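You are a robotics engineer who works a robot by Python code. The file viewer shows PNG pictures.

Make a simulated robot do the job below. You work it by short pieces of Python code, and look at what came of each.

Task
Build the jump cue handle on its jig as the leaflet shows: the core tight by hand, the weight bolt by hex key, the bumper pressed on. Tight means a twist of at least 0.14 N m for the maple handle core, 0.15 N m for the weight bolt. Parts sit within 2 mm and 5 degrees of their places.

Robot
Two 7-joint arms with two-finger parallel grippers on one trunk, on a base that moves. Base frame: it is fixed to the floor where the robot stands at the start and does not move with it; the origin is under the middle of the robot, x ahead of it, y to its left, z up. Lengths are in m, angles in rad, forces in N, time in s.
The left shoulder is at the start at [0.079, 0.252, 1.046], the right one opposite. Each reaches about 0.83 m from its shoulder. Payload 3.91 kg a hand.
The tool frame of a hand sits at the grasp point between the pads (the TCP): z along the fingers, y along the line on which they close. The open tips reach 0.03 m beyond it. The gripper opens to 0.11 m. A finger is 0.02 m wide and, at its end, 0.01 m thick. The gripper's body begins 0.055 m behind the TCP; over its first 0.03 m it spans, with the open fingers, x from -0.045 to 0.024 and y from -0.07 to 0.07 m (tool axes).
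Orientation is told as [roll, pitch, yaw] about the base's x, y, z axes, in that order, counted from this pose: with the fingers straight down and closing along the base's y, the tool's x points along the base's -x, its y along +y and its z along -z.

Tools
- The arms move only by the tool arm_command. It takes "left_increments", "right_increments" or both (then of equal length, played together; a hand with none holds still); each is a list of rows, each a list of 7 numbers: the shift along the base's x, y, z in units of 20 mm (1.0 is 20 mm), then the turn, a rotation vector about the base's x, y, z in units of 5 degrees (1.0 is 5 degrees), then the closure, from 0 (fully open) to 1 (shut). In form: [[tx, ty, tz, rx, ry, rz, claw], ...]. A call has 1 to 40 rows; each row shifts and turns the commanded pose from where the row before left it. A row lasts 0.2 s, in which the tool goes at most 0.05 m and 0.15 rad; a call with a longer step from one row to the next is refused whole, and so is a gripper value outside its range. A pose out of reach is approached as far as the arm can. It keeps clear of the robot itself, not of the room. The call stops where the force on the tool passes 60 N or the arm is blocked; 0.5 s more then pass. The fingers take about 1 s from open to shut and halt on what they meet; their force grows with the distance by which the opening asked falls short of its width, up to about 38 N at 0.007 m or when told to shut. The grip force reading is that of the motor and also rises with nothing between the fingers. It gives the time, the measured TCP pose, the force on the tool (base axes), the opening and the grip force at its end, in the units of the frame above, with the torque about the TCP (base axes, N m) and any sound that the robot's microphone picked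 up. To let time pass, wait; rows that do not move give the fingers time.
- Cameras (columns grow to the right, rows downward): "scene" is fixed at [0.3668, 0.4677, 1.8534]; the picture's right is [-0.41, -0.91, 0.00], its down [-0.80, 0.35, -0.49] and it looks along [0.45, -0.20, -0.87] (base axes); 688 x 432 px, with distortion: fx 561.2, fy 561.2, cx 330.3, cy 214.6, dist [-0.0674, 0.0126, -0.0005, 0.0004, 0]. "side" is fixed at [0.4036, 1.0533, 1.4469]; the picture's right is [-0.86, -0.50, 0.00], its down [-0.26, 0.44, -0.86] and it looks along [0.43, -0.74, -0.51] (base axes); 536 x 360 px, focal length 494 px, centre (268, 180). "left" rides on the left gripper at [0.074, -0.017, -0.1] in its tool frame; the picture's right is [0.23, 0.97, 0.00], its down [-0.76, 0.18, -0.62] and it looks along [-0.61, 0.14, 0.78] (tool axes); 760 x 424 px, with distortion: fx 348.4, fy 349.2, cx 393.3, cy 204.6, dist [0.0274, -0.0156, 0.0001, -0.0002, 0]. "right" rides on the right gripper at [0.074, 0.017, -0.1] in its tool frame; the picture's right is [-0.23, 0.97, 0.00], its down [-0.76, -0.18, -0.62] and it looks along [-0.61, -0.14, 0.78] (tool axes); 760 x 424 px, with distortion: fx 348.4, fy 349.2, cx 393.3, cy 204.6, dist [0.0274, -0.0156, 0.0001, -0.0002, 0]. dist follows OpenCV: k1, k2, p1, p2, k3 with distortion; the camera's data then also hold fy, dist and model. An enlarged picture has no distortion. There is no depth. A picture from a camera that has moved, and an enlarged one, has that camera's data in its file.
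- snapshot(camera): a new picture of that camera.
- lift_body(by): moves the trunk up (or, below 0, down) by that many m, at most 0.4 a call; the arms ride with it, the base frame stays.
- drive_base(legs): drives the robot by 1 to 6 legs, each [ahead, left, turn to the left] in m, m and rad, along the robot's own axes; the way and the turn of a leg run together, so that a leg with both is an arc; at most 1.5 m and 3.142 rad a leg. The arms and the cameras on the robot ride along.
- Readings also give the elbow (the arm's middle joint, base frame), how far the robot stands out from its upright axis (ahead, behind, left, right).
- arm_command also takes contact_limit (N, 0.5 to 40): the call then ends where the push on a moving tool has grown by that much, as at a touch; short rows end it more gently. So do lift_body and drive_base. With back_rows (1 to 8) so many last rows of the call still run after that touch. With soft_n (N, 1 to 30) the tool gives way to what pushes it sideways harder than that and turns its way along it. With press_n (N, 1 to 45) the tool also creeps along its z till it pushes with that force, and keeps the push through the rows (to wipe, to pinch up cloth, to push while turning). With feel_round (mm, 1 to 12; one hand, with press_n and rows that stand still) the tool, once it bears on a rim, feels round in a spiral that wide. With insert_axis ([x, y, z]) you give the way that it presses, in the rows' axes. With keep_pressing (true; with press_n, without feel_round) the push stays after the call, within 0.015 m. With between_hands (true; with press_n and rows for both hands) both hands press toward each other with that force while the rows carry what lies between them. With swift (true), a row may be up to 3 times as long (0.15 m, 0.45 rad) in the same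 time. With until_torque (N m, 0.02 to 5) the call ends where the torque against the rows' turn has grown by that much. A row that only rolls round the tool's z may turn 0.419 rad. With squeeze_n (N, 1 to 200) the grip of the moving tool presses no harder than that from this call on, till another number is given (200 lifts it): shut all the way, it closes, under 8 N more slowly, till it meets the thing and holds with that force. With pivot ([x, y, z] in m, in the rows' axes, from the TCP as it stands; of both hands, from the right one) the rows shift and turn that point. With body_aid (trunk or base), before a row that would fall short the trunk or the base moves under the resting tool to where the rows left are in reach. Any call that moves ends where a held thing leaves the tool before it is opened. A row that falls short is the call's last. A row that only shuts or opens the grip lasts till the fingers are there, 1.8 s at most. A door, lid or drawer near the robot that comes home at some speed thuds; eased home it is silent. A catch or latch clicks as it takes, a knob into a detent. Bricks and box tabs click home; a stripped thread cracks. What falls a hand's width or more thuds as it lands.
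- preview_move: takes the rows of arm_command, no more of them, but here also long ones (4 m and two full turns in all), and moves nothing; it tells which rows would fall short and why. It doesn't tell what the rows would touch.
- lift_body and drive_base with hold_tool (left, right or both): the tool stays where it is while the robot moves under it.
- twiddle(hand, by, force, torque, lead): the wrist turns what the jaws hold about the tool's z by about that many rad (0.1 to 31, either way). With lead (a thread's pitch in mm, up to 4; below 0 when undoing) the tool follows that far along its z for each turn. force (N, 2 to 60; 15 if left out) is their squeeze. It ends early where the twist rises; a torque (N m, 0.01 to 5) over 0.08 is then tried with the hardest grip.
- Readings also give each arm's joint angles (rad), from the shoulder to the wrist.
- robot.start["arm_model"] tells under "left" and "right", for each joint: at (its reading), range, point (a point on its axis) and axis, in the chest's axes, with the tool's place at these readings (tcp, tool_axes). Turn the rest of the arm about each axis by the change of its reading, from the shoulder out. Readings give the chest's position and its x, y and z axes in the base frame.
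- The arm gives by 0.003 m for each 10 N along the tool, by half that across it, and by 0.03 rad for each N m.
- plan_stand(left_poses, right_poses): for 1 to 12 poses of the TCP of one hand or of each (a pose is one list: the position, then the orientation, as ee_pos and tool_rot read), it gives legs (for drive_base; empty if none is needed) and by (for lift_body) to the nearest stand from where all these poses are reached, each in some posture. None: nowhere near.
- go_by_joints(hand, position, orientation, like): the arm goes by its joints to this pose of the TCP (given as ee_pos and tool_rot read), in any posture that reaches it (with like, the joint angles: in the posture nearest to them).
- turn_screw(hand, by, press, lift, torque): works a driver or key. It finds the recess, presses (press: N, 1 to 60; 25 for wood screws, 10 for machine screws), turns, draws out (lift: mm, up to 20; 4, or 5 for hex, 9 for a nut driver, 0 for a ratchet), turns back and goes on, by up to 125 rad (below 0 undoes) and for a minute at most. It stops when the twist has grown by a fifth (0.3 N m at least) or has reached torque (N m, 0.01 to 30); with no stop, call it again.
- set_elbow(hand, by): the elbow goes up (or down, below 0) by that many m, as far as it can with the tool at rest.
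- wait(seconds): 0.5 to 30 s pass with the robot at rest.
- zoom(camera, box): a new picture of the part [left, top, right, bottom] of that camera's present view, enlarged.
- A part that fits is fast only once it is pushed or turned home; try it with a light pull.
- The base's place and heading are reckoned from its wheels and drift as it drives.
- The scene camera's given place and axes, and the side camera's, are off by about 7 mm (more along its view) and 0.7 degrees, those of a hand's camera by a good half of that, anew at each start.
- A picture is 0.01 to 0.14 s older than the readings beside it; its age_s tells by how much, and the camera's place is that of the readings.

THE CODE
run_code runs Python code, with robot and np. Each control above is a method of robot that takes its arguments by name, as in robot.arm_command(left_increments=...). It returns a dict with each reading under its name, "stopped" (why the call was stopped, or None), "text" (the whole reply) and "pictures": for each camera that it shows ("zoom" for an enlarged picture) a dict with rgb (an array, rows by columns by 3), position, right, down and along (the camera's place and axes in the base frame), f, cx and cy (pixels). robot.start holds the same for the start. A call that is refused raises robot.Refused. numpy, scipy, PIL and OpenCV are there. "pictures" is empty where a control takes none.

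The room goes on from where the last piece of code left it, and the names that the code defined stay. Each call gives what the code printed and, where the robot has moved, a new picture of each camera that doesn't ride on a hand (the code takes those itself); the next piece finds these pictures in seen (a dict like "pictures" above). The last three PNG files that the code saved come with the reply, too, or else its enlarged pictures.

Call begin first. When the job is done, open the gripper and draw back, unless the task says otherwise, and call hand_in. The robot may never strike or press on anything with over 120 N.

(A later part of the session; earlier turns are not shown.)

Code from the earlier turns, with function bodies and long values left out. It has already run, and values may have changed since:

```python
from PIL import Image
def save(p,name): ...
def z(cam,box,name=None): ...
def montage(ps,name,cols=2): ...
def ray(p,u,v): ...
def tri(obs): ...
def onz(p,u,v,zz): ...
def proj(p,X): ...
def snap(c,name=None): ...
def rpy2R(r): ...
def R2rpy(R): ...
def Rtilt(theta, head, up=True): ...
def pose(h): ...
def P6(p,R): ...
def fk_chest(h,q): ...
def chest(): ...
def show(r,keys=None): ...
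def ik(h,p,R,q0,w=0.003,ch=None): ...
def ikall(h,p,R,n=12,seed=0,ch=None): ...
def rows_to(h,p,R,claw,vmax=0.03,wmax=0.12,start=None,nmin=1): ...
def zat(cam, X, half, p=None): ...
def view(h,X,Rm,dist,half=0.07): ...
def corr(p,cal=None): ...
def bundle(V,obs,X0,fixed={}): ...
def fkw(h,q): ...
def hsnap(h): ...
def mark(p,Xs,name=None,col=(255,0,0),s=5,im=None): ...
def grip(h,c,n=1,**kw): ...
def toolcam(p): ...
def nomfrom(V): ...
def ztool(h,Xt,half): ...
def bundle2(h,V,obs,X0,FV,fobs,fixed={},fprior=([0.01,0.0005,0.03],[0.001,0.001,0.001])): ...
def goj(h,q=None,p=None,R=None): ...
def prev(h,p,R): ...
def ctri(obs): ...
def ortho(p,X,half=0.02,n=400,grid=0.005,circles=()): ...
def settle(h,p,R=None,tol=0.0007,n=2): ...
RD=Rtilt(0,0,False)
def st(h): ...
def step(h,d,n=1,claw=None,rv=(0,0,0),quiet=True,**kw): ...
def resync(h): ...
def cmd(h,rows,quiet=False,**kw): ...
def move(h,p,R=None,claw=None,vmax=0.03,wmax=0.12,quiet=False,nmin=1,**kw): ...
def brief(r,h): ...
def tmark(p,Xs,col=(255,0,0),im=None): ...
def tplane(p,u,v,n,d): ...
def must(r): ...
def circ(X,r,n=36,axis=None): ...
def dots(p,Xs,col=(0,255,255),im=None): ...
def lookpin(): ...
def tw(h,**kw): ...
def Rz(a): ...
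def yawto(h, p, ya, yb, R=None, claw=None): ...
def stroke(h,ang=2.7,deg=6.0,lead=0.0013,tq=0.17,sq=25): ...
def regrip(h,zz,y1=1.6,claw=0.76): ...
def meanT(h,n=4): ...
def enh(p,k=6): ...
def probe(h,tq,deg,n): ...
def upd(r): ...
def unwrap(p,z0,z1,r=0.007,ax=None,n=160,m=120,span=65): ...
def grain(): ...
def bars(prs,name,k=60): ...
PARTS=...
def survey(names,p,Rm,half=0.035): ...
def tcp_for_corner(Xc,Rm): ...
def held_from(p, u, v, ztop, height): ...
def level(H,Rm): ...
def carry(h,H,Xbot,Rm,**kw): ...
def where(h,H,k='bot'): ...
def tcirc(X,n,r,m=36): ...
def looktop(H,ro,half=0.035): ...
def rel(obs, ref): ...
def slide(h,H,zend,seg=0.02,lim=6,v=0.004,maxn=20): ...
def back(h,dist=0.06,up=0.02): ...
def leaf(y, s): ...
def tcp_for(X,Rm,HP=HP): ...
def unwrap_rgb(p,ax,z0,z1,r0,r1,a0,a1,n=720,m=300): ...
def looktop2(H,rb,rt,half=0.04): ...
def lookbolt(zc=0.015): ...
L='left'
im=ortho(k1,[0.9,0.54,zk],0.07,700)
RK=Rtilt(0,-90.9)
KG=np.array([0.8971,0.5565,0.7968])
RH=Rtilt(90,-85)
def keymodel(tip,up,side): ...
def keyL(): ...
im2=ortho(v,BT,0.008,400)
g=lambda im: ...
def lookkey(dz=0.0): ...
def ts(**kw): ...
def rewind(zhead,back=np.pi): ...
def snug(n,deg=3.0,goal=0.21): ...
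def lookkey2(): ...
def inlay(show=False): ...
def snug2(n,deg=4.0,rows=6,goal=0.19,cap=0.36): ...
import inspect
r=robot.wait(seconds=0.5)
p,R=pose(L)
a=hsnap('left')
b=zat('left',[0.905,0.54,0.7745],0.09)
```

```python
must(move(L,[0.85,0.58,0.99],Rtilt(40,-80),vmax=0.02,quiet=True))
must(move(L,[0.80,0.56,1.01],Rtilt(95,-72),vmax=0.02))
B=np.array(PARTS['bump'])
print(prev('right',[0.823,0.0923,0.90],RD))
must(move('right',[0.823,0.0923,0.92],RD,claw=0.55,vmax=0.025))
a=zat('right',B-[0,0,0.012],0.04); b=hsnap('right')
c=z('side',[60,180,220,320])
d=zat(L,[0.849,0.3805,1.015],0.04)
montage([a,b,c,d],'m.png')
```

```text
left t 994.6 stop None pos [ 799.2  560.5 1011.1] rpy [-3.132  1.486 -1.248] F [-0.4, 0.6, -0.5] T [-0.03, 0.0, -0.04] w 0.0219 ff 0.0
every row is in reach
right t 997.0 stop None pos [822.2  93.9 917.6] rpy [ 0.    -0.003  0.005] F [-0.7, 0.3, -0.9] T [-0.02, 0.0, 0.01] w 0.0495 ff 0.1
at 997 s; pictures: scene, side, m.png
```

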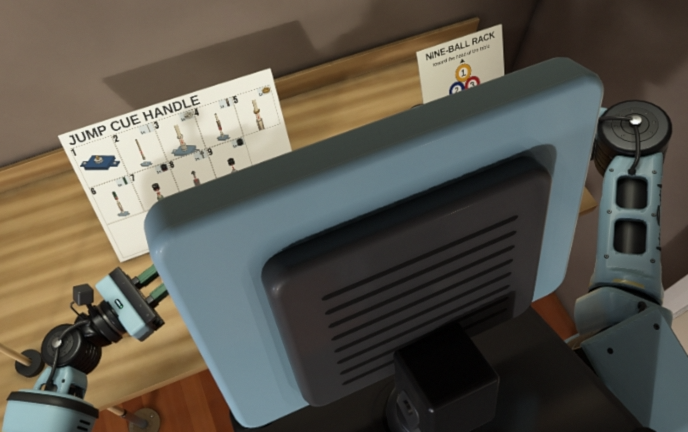

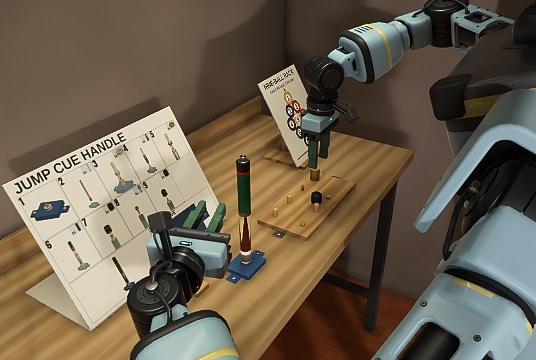

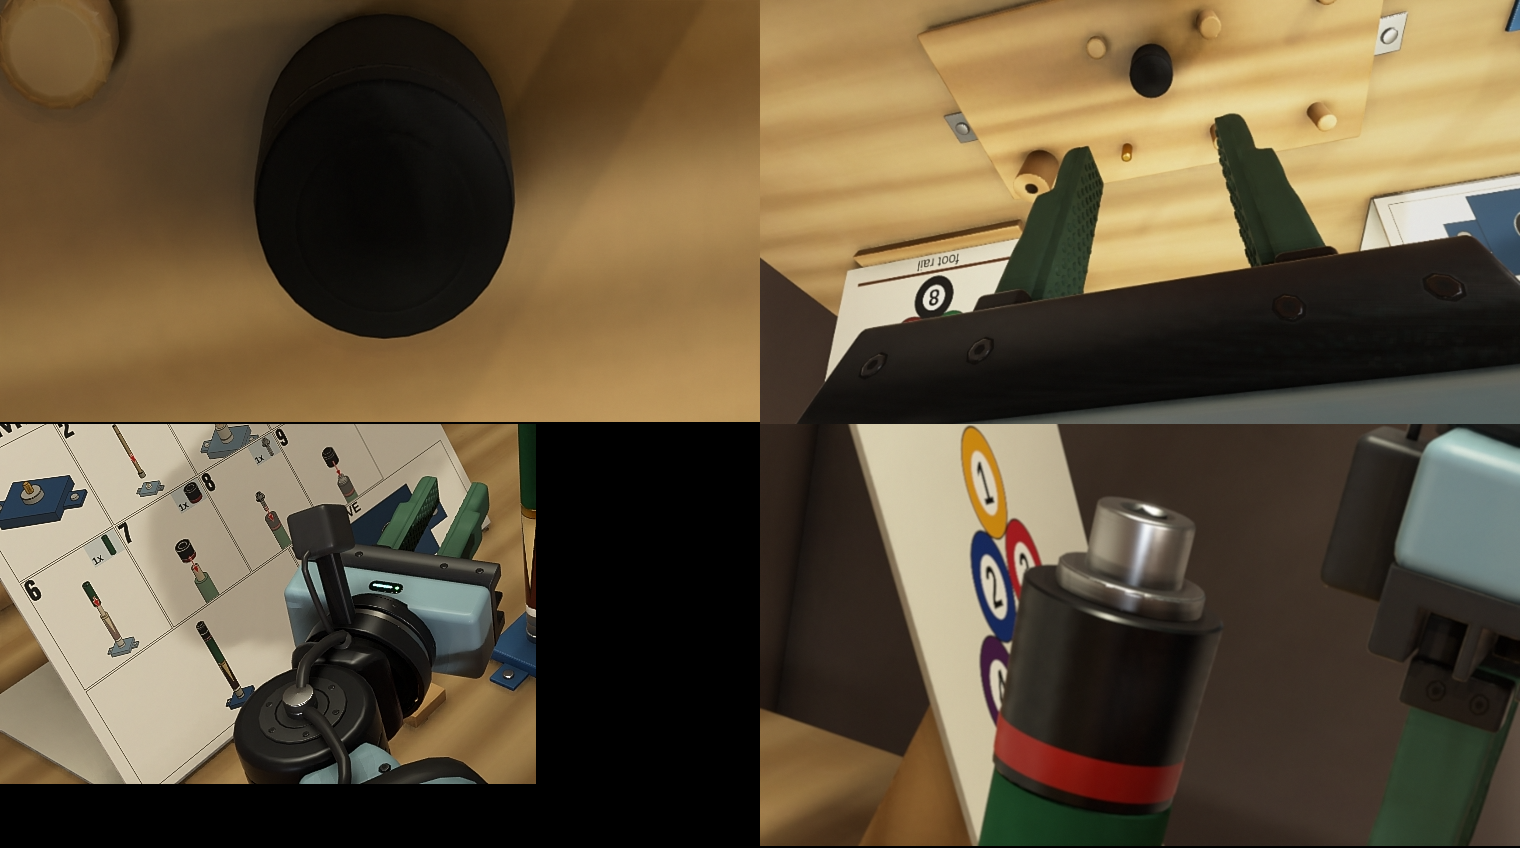

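```python
a=z('side',[140,170,200,215]); b=z('side',[95,245,160,300]); c=zat('side',B-[0,0,0.012],0.04); d=hsnap(L)
def gam(p,g=0.55): return (255*(np.asarray(p['rgb'])/255.)**g).astype('uint8')
montage([a,b,gam(c),d],'m.png')
```

```text
at 997 s; pictures: m.png
```

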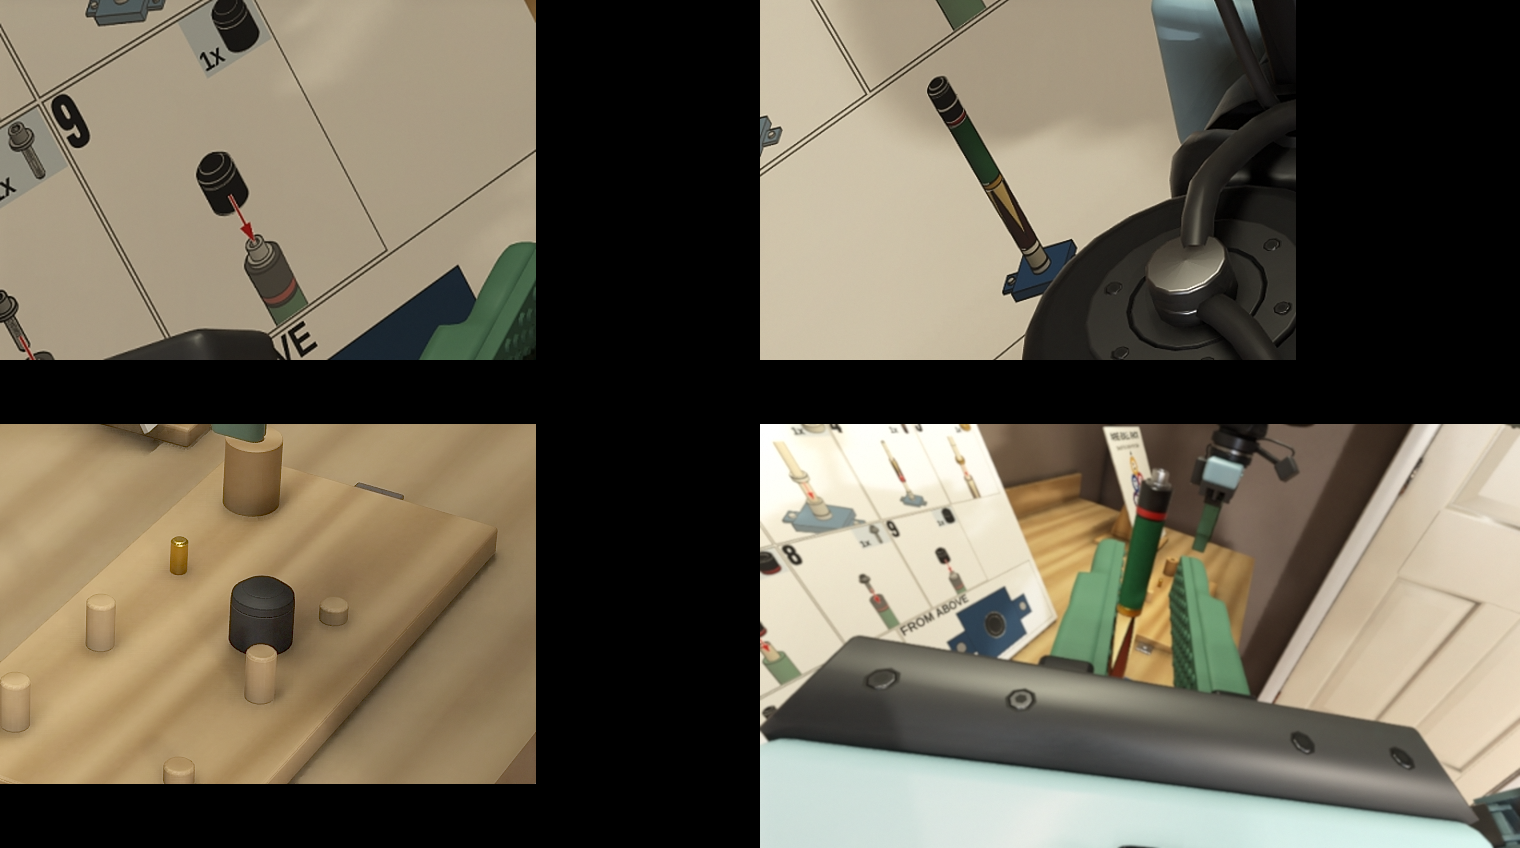

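```python
a1=zat('right',B-[0,0,0.008],0.03)
must(move('right',[0.823,0.0923,0.85],RD,claw=0.62,vmax=0.015))
a2=zat('right',B-[0,0,0.008],0.03); b=hsnap('right')
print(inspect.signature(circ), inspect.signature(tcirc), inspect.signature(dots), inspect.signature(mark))
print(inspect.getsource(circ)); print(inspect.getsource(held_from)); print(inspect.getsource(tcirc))
montage([gam(a1),gam(a2),b],'m.png')
```

```text
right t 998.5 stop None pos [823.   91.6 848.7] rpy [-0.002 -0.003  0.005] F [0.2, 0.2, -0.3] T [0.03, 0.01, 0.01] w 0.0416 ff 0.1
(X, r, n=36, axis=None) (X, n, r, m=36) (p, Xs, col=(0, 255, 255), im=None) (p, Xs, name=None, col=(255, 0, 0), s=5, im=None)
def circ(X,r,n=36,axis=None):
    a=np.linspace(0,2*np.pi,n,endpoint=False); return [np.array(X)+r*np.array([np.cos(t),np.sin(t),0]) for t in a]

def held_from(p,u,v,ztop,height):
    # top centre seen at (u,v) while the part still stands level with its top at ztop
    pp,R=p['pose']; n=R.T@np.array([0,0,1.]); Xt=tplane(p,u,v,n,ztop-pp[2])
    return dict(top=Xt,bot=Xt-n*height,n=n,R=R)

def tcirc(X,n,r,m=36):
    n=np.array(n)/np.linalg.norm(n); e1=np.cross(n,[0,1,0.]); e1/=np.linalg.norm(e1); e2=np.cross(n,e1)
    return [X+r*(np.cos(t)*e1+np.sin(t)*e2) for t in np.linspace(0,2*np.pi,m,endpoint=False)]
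at 998 s; pictures: scene, side, m.png
```

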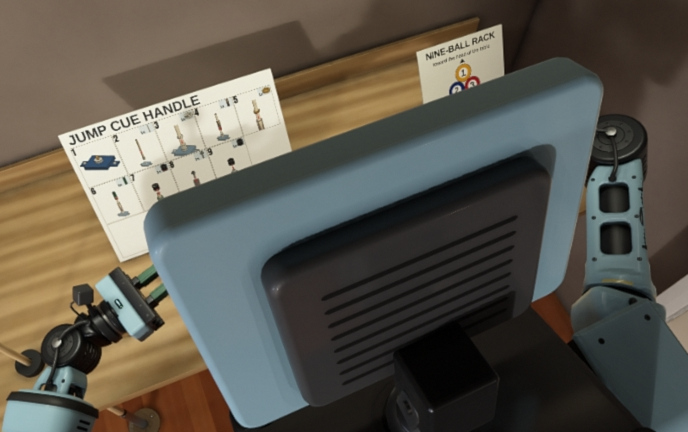

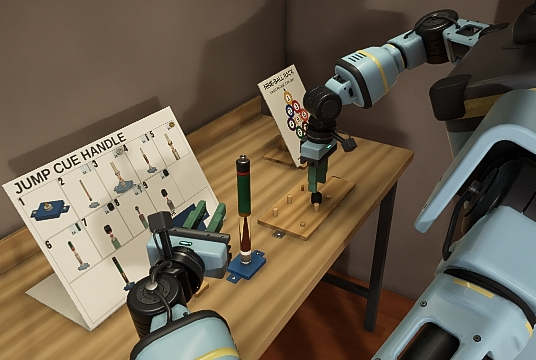

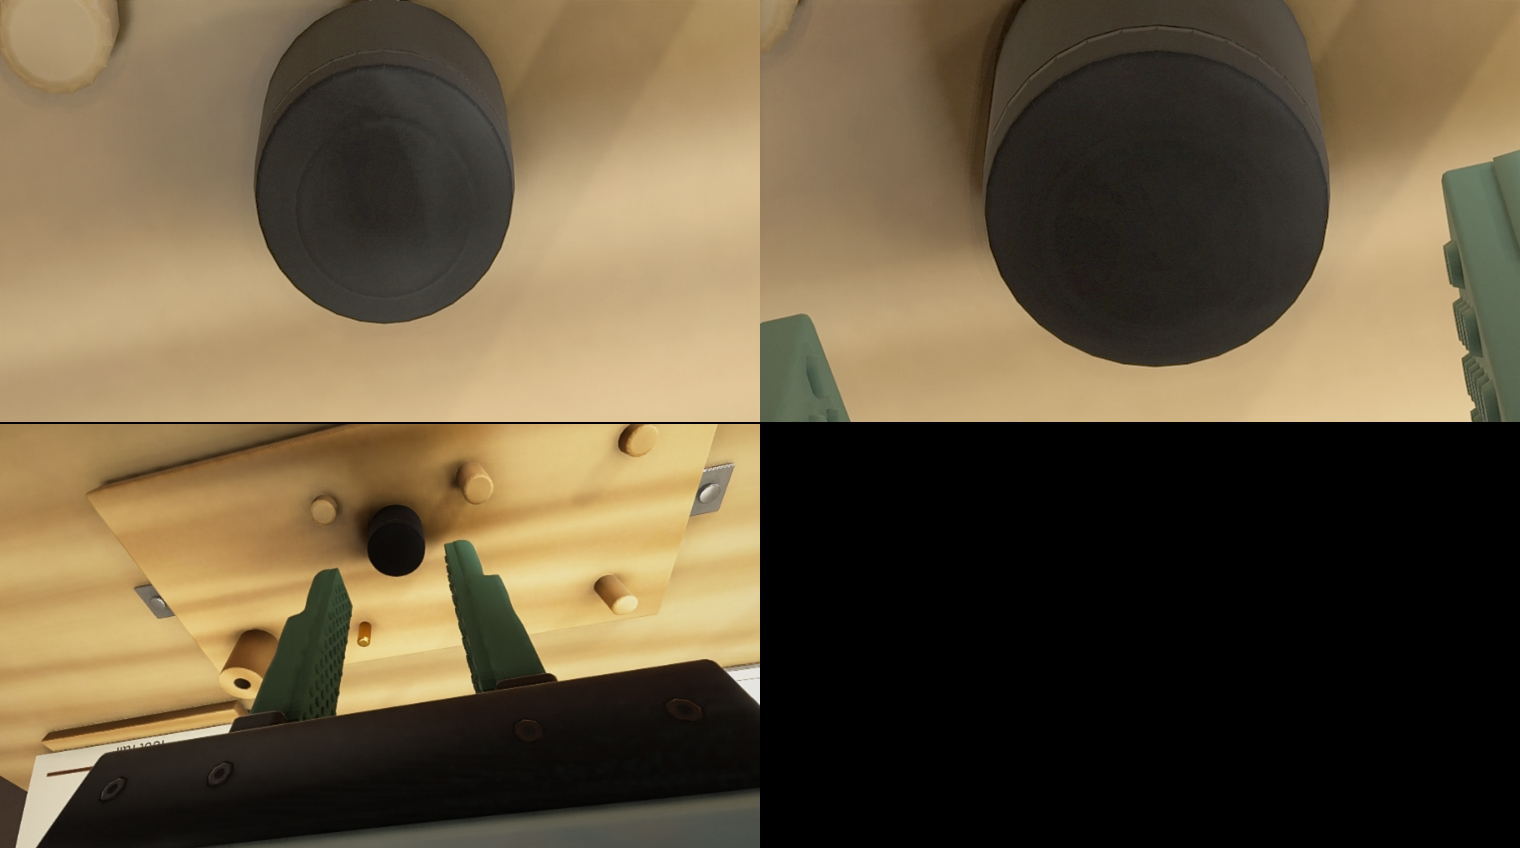

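```python
X,e=ctri([(a1,384.5,193),(a2,397,208)]); print(X,e)
for zz in [0.792,0.795,0.798]:
    print(zz,onz(corr(a1),384.5,193,zz),onz(corr(a2),397,208,zz),np.linalg.norm(onz(corr(a2),226,208,zz)-onz(corr(a2),569,208,zz)),np.linalg.norm(onz(corr(a1),255,193,zz)-onz(corr(a1),514,193,zz)))
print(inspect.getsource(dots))
a3=zat('right',B-[0,0,0.015],0.05)
Xs=circ([X[0],X[1],X[2]],0.0133)+circ([X[0],X[1],0.7735],0.0133)
im=dots(corr(a3),Xs,im=Image.fromarray(gam(a3)))
im2=dots(corr(a1),Xs,im=Image.fromarray(gam(a1)))
montage([np.asarray(im),np.asarray(im2)],'m.png')
```

```text
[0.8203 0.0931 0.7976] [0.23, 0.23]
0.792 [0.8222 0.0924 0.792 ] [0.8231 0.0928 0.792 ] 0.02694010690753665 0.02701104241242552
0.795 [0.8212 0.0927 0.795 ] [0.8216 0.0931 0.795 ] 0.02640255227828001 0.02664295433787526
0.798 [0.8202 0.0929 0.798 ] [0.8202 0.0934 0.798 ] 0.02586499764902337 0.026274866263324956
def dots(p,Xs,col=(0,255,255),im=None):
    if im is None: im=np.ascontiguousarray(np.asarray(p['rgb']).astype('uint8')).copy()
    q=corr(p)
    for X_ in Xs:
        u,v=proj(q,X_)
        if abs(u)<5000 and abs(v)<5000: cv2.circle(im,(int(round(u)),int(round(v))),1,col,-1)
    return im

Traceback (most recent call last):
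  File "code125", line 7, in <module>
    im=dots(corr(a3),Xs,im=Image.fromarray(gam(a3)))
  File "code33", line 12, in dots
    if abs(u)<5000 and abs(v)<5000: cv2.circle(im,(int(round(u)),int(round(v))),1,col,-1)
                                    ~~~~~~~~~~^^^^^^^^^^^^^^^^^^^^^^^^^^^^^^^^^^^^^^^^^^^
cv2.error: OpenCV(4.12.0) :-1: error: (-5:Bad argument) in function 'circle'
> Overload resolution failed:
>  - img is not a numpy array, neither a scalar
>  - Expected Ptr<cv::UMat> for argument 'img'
at 998 s; pictures: 1442_zoom.png
```

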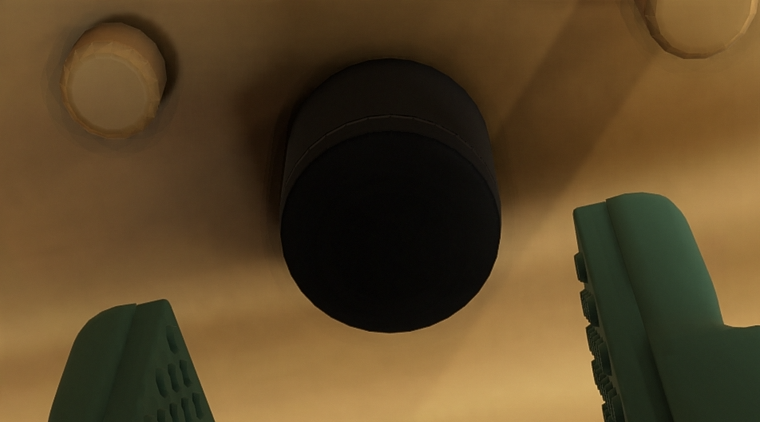

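```python
ims=[]
for C in [np.array([0.8203,0.0931,0.7976]),np.array([0.8216,0.0930,0.795])]:
    Xs=circ(C,0.0132)+circ([C[0],C[1],0.7735],0.0132)
    ims+= [dots(a3,Xs,im=gam(a3).copy()),dots(a1,Xs,im=gam(a1).copy())]
montage(ims,'m.png')
```

```text
at 998 s; pictures: m.png
```

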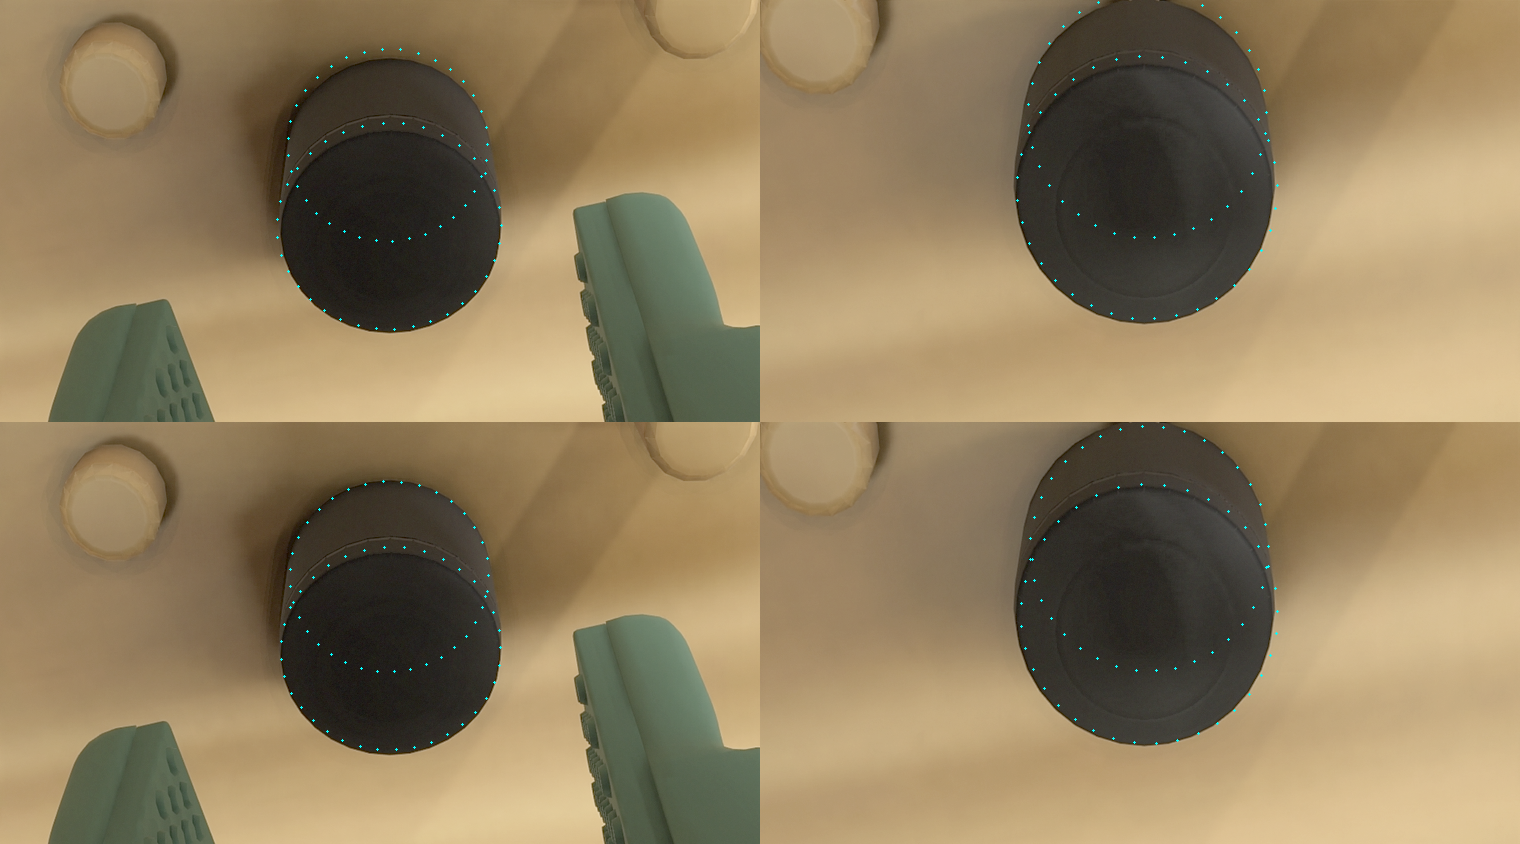

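```python
BC=np.array([0.8217,0.0928,0.7957])
must(move('right',[BC[0],BC[1],0.835],RD,claw=0.64,vmax=0.008,quiet=True))
r=move('right',[BC[0],BC[1],0.8075],RD,vmax=0.004,contact_limit=4)
a=zat('right',BC-[0,0,0.008],0.04); b=zat('side',BC-[0,0,0.008],0.04)
Xs=circ(BC,0.0132)+circ([BC[0],BC[1],0.7735],0.0132)
montage([dots(a,Xs,im=gam(a).copy()),gam(b)],'m.png')
```

```text
right t 1001.1 stop None pos [822.4  91.6 808.2] rpy [ 0.002 -0.005 -0.004] F [0.7, -1.2, 0.1] T [0.01, -0.01, -0.03] w 0.0393 ff 0.1
at 1001 s; pictures: scene, side, m.png
```

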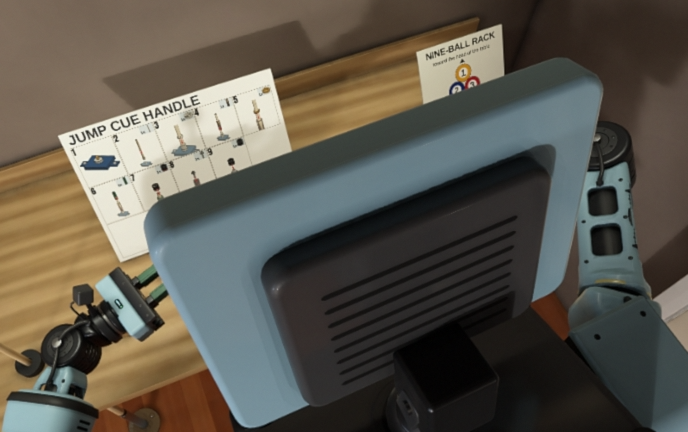

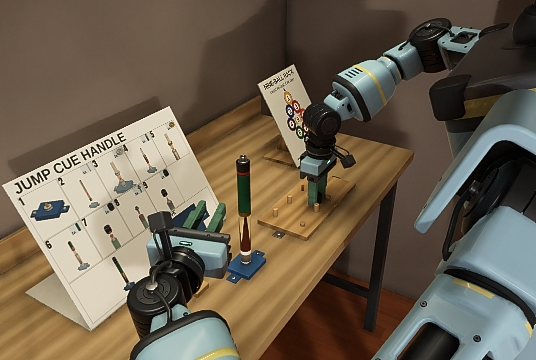

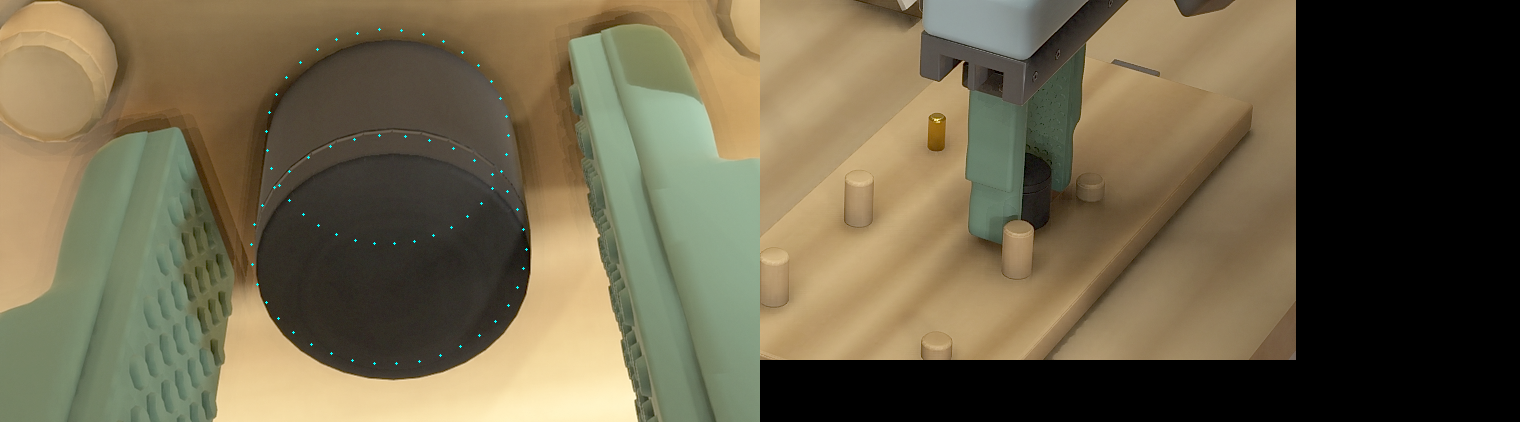

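```python
step('right',[0,0.0013,0],2,quiet=False)
grip('right',0.72,1)
r=grip('right',1.0,1,squeeze_n=30)
r=grip('right',1.0,2)
g1=zat('right',BC-[0,0,0.008],0.04)
pp,R=pose('right'); print(pp)
ims=[]
for C in [np.array([0.8227,pp[1],0.7965]),np.array([0.8222,pp[1],0.7975])]:
    Xs=circ(C,0.0131)+circ([C[0],C[1],0.7735],0.0131)
    ims+= [dots(g1,Xs,im=gam(g1).copy())]
montage(ims,'m.png')
```

```text
right t 1001.9 stop None pos [822.9  94.8 806.6] rpy [ 0.002 -0.005 -0.004] F [-0.6, 0.3, 0.4] T [0.0, -0.01, -0.01] w 0.0393 ff 0.0
right t 1002.5 stop None pos [822.9  94.9 806.6] rpy [ 0.003 -0.004  0.001] F [-0.15, -0.21, -0.32] T [-0.03, 0.02, -0.04] w 0.0303 ff 0.1
right t 1003.3 stop None pos [822.9  94.9 806.7] rpy [ 0.003 -0.004  0.003] F [0.18, 0.01, 0.25] T [-0.01, 0.02, 0.03] w 0.0261 ff 28.8
right t 1003.8 stop None pos [822.9  94.9 806.7] rpy [ 0.003 -0.004  0.003] F [0.15, -0.14, 0.15] T [-0.01, 0.03, 0.0] w 0.0261 ff 29.2
[0.8229 0.0949 0.8067]
at 1004 s; pictures: scene, side, m.png
```

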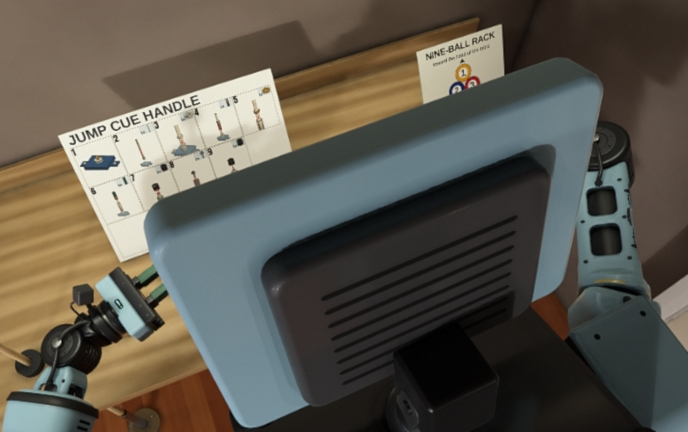

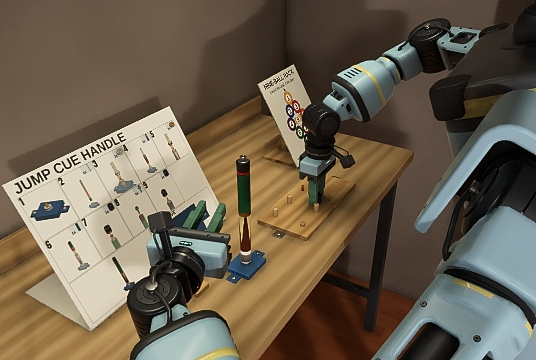

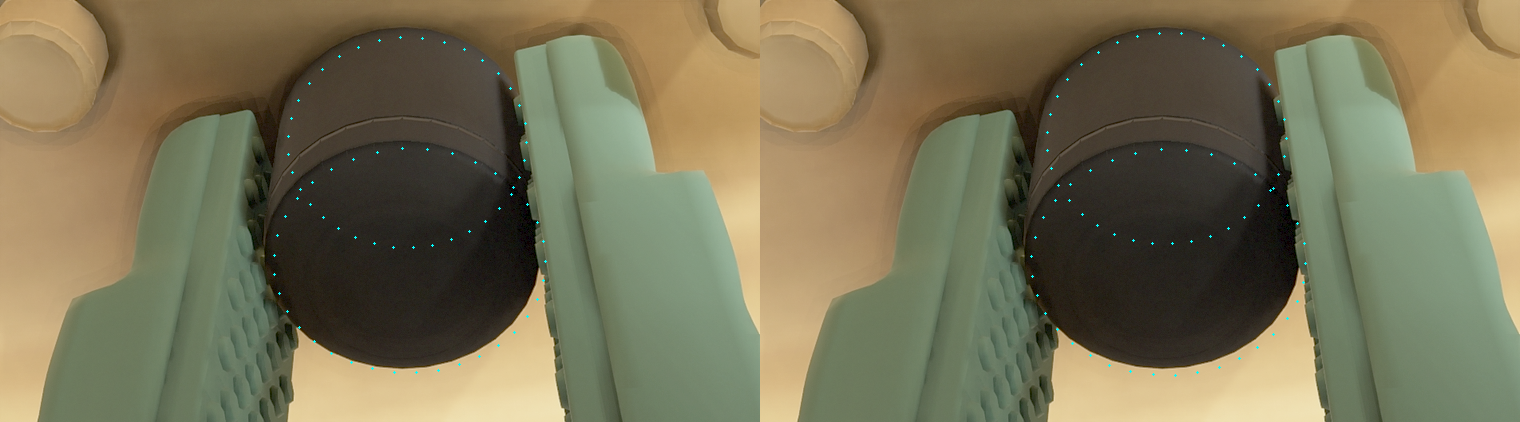

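```python
pp,R=pose('right')
HB=dict(bot=R.T@(np.array([0.8220,0.0946,0.7735])-pp), n=R.T@np.array([0,0,1.]), R=R); HB['top']=HB['bot']+HB['n']*0.023; print(HB)
must(move('right',[pp[0],pp[1],0.85],R,vmax=0.006,contact_limit=8))
must(move('right',[0.83,0.12,1.12],R,vmax=0.014,quiet=True))
carry('right',HB,[0.8492,0.3805,1.085],RD,vmax=0.014)
g2=ztool('right',HB['top'],0.04)
a=zat(L,where('right',HB),0.04)
b=hsnap(L)
montage([gam(g2),gam(a),b],'m.png')
```

```text
{'bot': array([ 0.001 , -0.0004,  0.0332]), 'n': array([-0.004,  0.003, -1.   ]), 'R': array([[-1.   , -0.003,  0.004],
       [-0.003,  1.   ,  0.003],
       [-0.004,  0.003, -1.   ]]), 'top': array([ 0.0009, -0.0003,  0.0102])}
right t 1005.9 stop None pos [821.8  95.1 850.7] rpy [ 0.003 -0.004  0.001] F [-0.7, 0.1, 0.1] T [0.03, 0.01, 0.0] w 0.0261 ff 29.1
right t 1014.3 stop None pos [ 848.1  381.3 1117.3] rpy [ 0.001 -0.004  0.001] F [-0.4, 0.6, 0.1] T [0.0, 0.03, -0.03] w 0.0261 ff 29.0
Traceback (most recent call last):
  File "code129", line 7, in <module>
    a=zat(L,where('right',HB),0.04)
  File "code11", line 9, in zat
    q=dict(z(cam,[int(round(b)) for b in box]))
           ~^^^^^^^^^^^^^^^^^^^^^^^^^^^^^^^^^^
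  File "code2", line 3, in z
    r=robot.zoom(camera=cam,box=box); p=r['pictures']['zoom']
Refused: the box must be [left, top, right, bottom]
at 1014 s; pictures: scene, side, 1461_zoom.png
```

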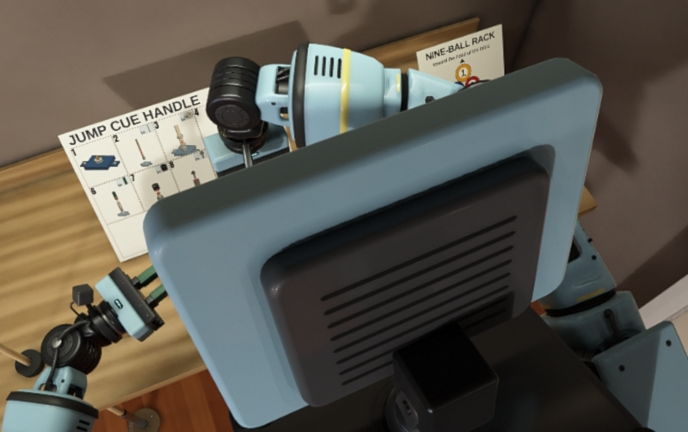

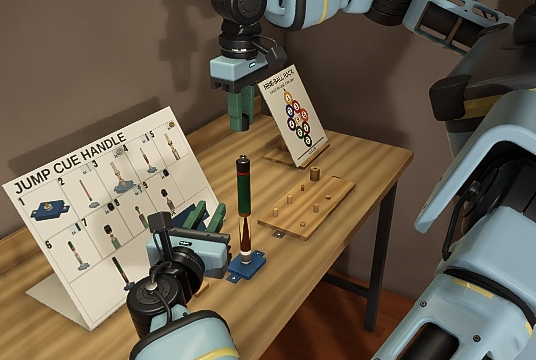

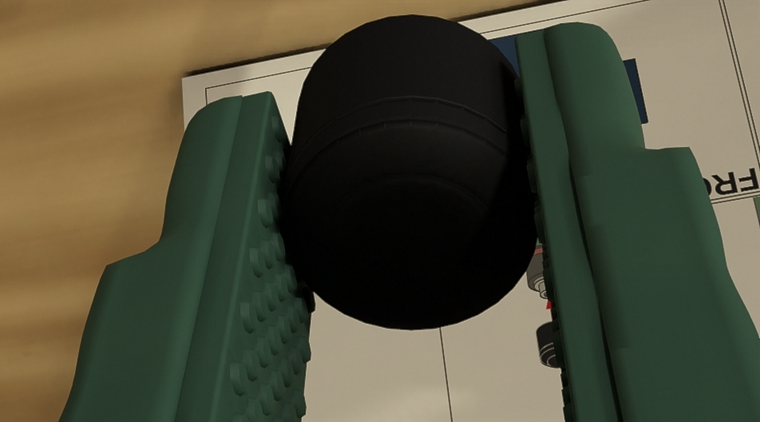

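```python
Rl=Rtilt(120,-72); pl=[0.815,0.50,1.0]
print(prev(L,pl,Rl))
must(move(L,pl,Rl,vmax=0.015,wmax=0.08))
b=hsnap(L); print(b['position'],proj(b,where('right',HB)))
try:
    a=zat(L,where('right',HB),0.035); montage([gam(a,0.45),b],'m.png')
except Exception as e:
    print(e); montage([b],'m.png')
```

```text
every row is in reach
left t 1015.9 stop None pos [ 815.9  500.5 1000.2] rpy [ 3.141  1.047 -1.255] F [-0.5, -0.1, 0.0] T [-0.02, -0.01, 0.03] w 0.0219 ff 0.0
[0.7928 0.6235 1.0139] [405.7326  51.5862]
at 1016 s; pictures: scene, side, m.png
```

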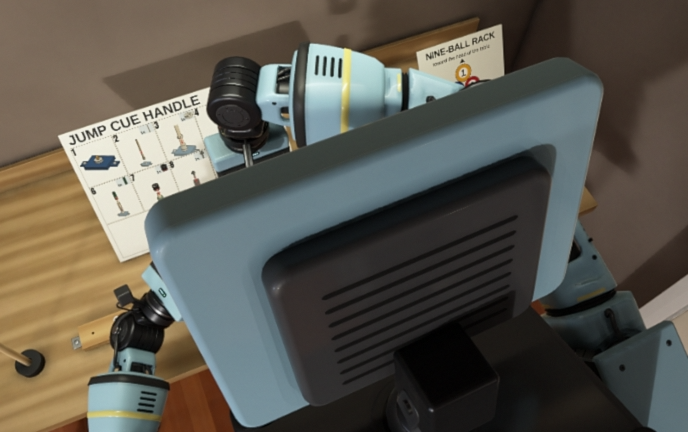

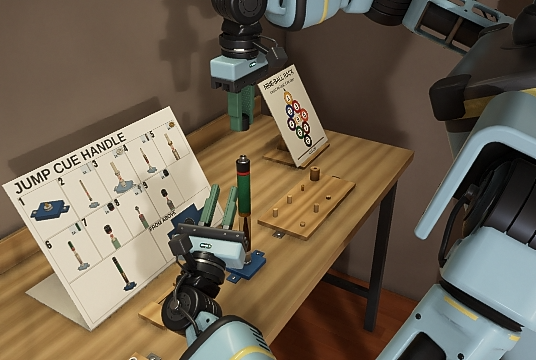

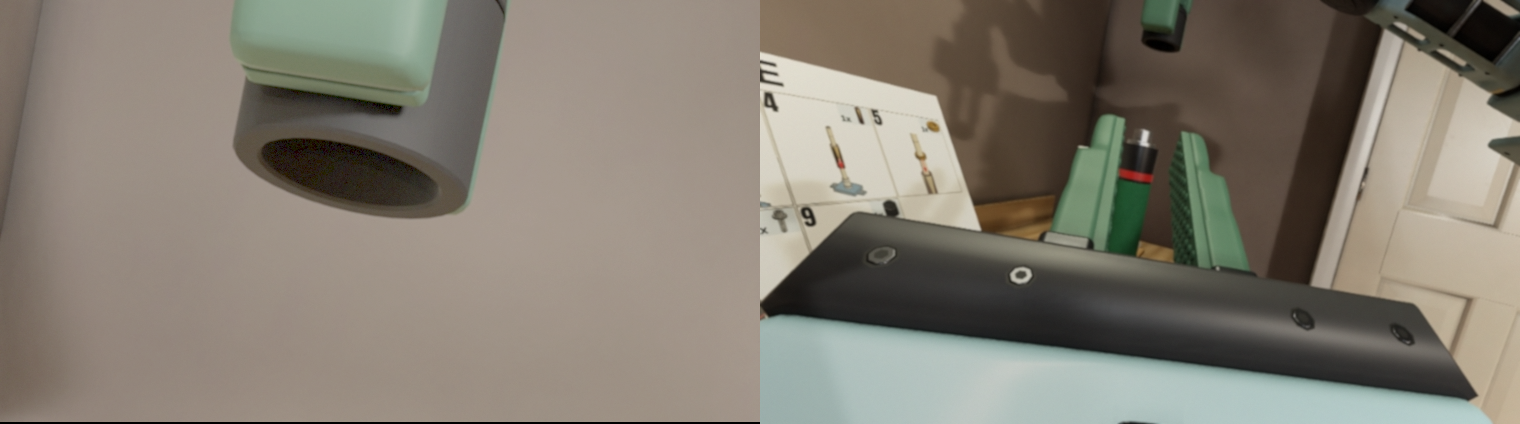

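```python
grip(L,0.5,2,quiet=True)
carry('right',HB,[0.8492,0.3805,1.031],RD,vmax=0.008,contact_limit=4)
print(where('right',HB))
def lookb():
    Xb=where('right',HB)
    a=zat(L,[0.8492,0.3805,1.022],0.04); b=zat('right',[0.8492,0.3805,1.02],0.04)
    Xs=circ(Xb,0.0133); Xc=circ([0.8492,0.3805,1.0145],0.0145)
    ims=[]
    for q in (a,b):
        im=dots(q,Xs,im=gam(q).copy()); ims.append(dots(q,Xc,col=(255,255,0),im=im))
    montage(ims+[gam(a),gam(b)],'m.png'); return a,b
a,b=lookb()
```

```text
right t 1019.6 stop None pos [ 850.7  380.9 1064.2] rpy [ 0.003 -0.004  0.001] F [0.3, -0.4, 0.5] T [0.01, 0.0, -0.02] w 0.0261 ff 29.0
[0.8498 0.3806 1.031 ]
at 1020 s; pictures: scene, side, m.png
```

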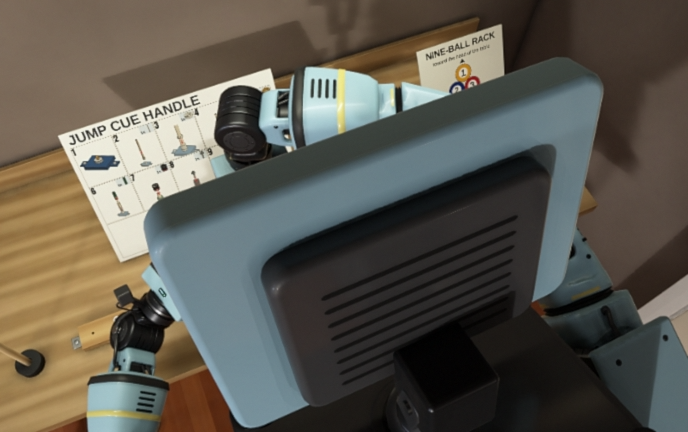

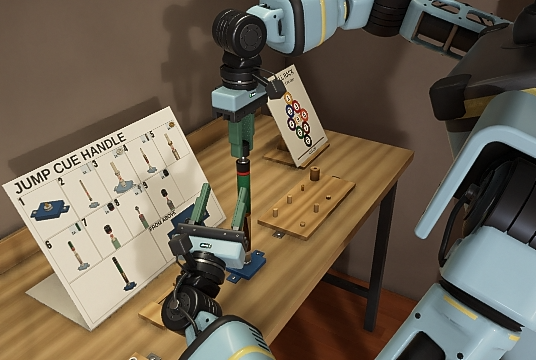

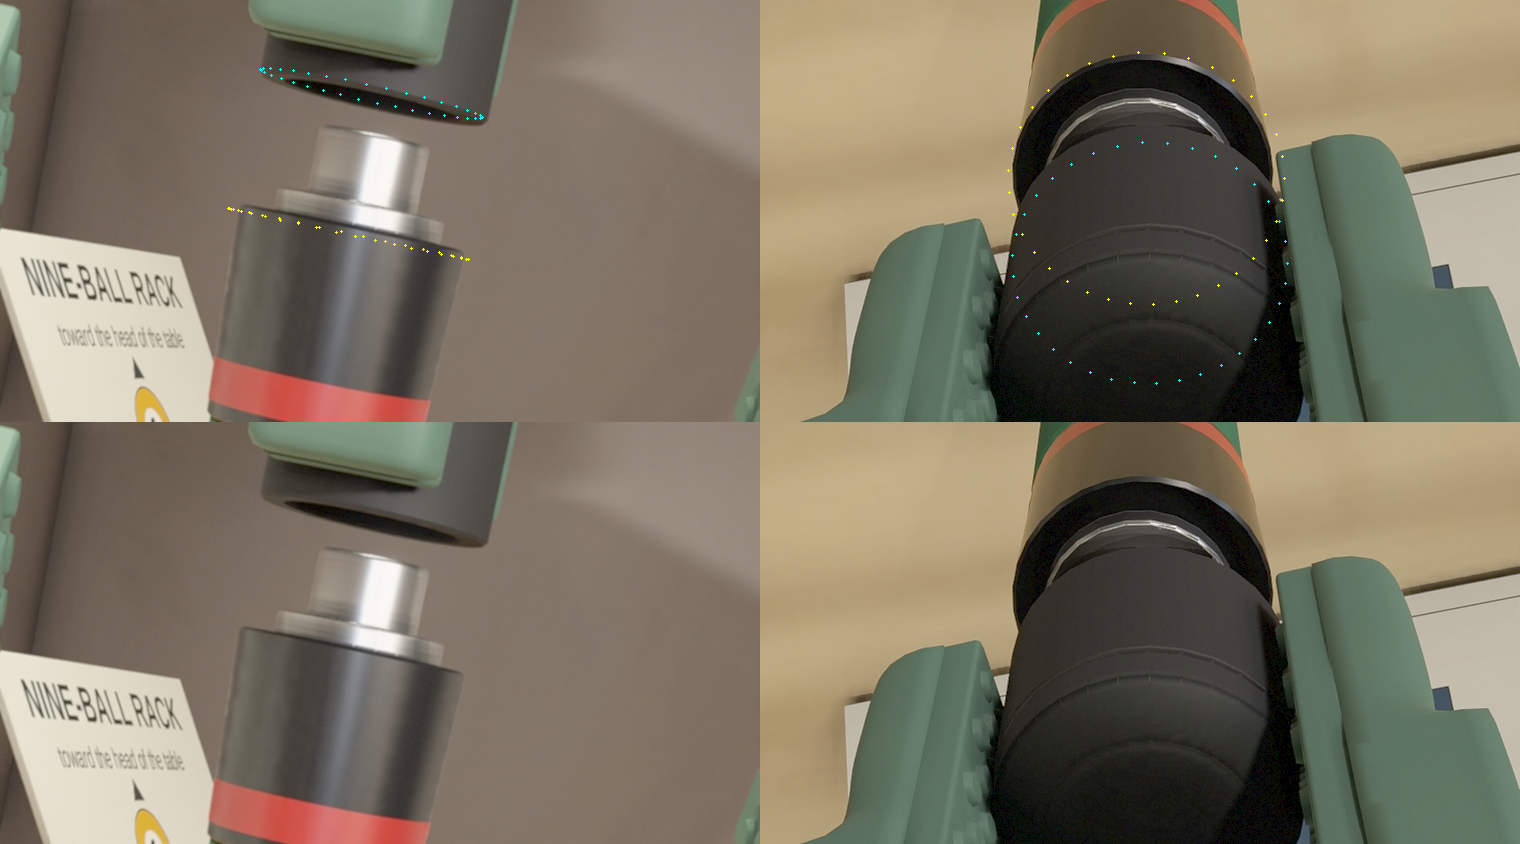

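```python
r=step('right',[-0.0009,-0.0002,-0.010],8,quiet=False,contact_limit=3)
print(where('right',HB))
a,b=lookb()
```

```text
right t 1021.6 stop None pos [ 848.7  380.9 1054.1] rpy [ 0.003 -0.004  0.003] F [0.1, 0.2, 0.4] T [-0.01, -0.04, 0.02] w 0.0261 ff 29.1
[0.8478 0.3806 1.0209]
at 1022 s; pictures: scene, side, m.png
```

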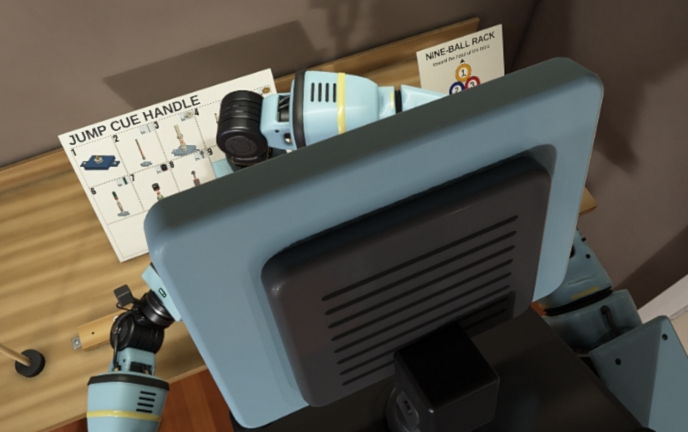

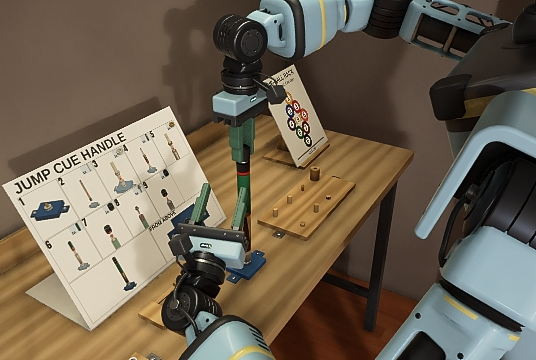

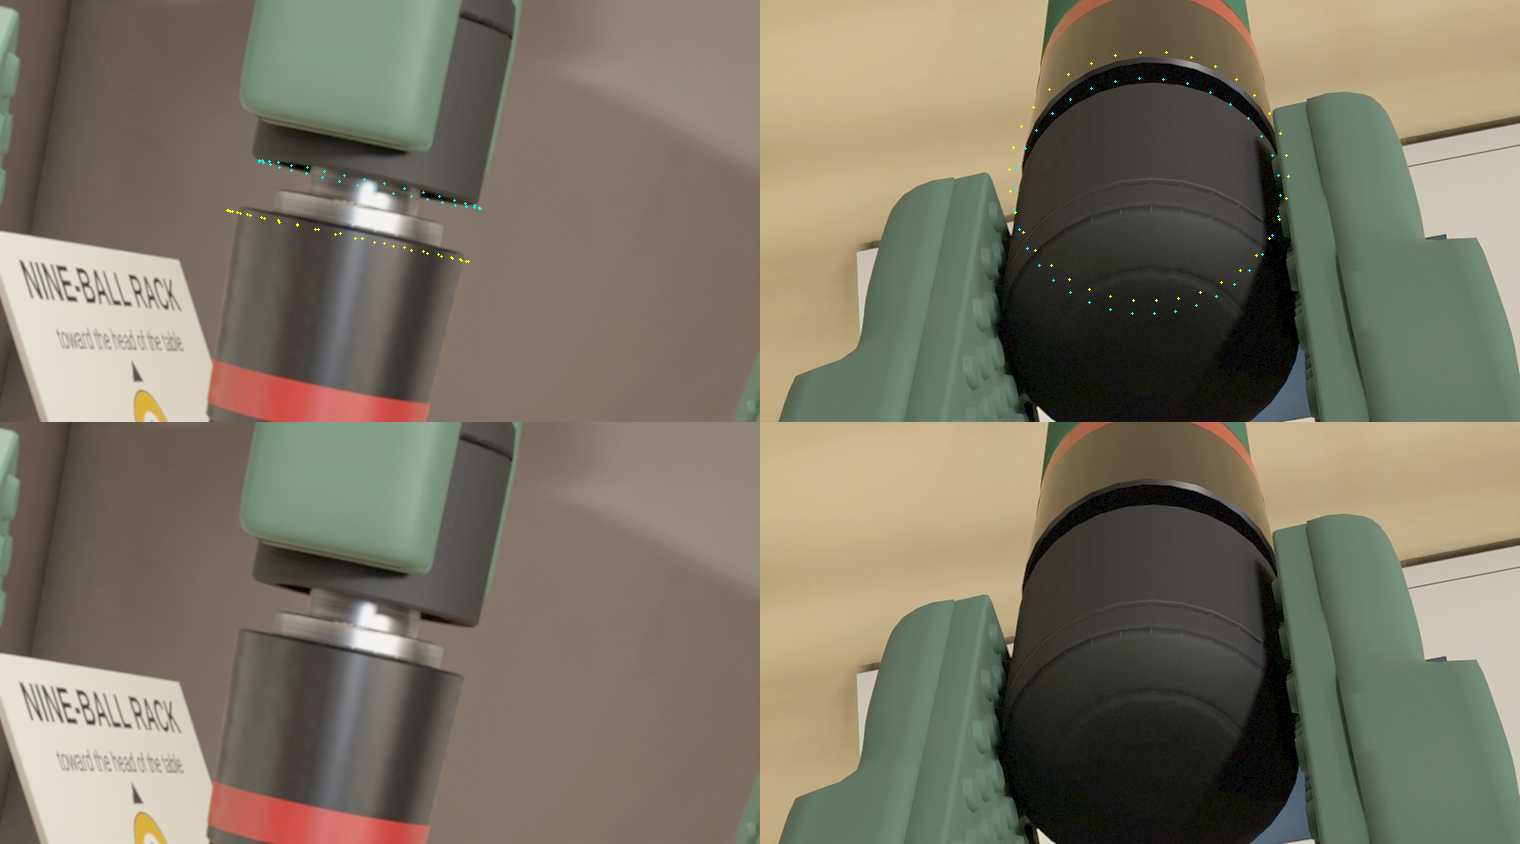

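```python
r=step('right',[0,0,-0.008],12,quiet=False,contact_limit=5)
print(where('right',HB))
r=grip('right',1.0,3)
a,b=lookb()
```

```text
!! 1024.8 heard: snap
right t 1024.8 stop stopped in row 12 (right hand): the force on the tool changed by as much as was asked; the commanded pose now lies on the row's line, as far along as the tool got pos [ 848.2  381.1 1049.5] rpy [-0.006 -0.002  0.004] F [0.3, -0.2, -0.1] T [-0.04, 0.04, 0.0] w 0.0261 ff 28.6
   >> heard: snap
   >> stopped in row 12 (right hand): the force on the tool changed by as much as was asked; the commanded pose now lies on the row's line, as far along as the tool got
[0.8472 0.3805 1.0163]
right t 1025.4 stop None pos [ 848.4  381.  1049.5] rpy [-0.002 -0.001  0.004] F [-1.96, -1.2, 0.23] T [-0.18, 0.1, -0.01] w 0.0261 ff 29.3
at 1025 s; pictures: scene, side, m.png
```

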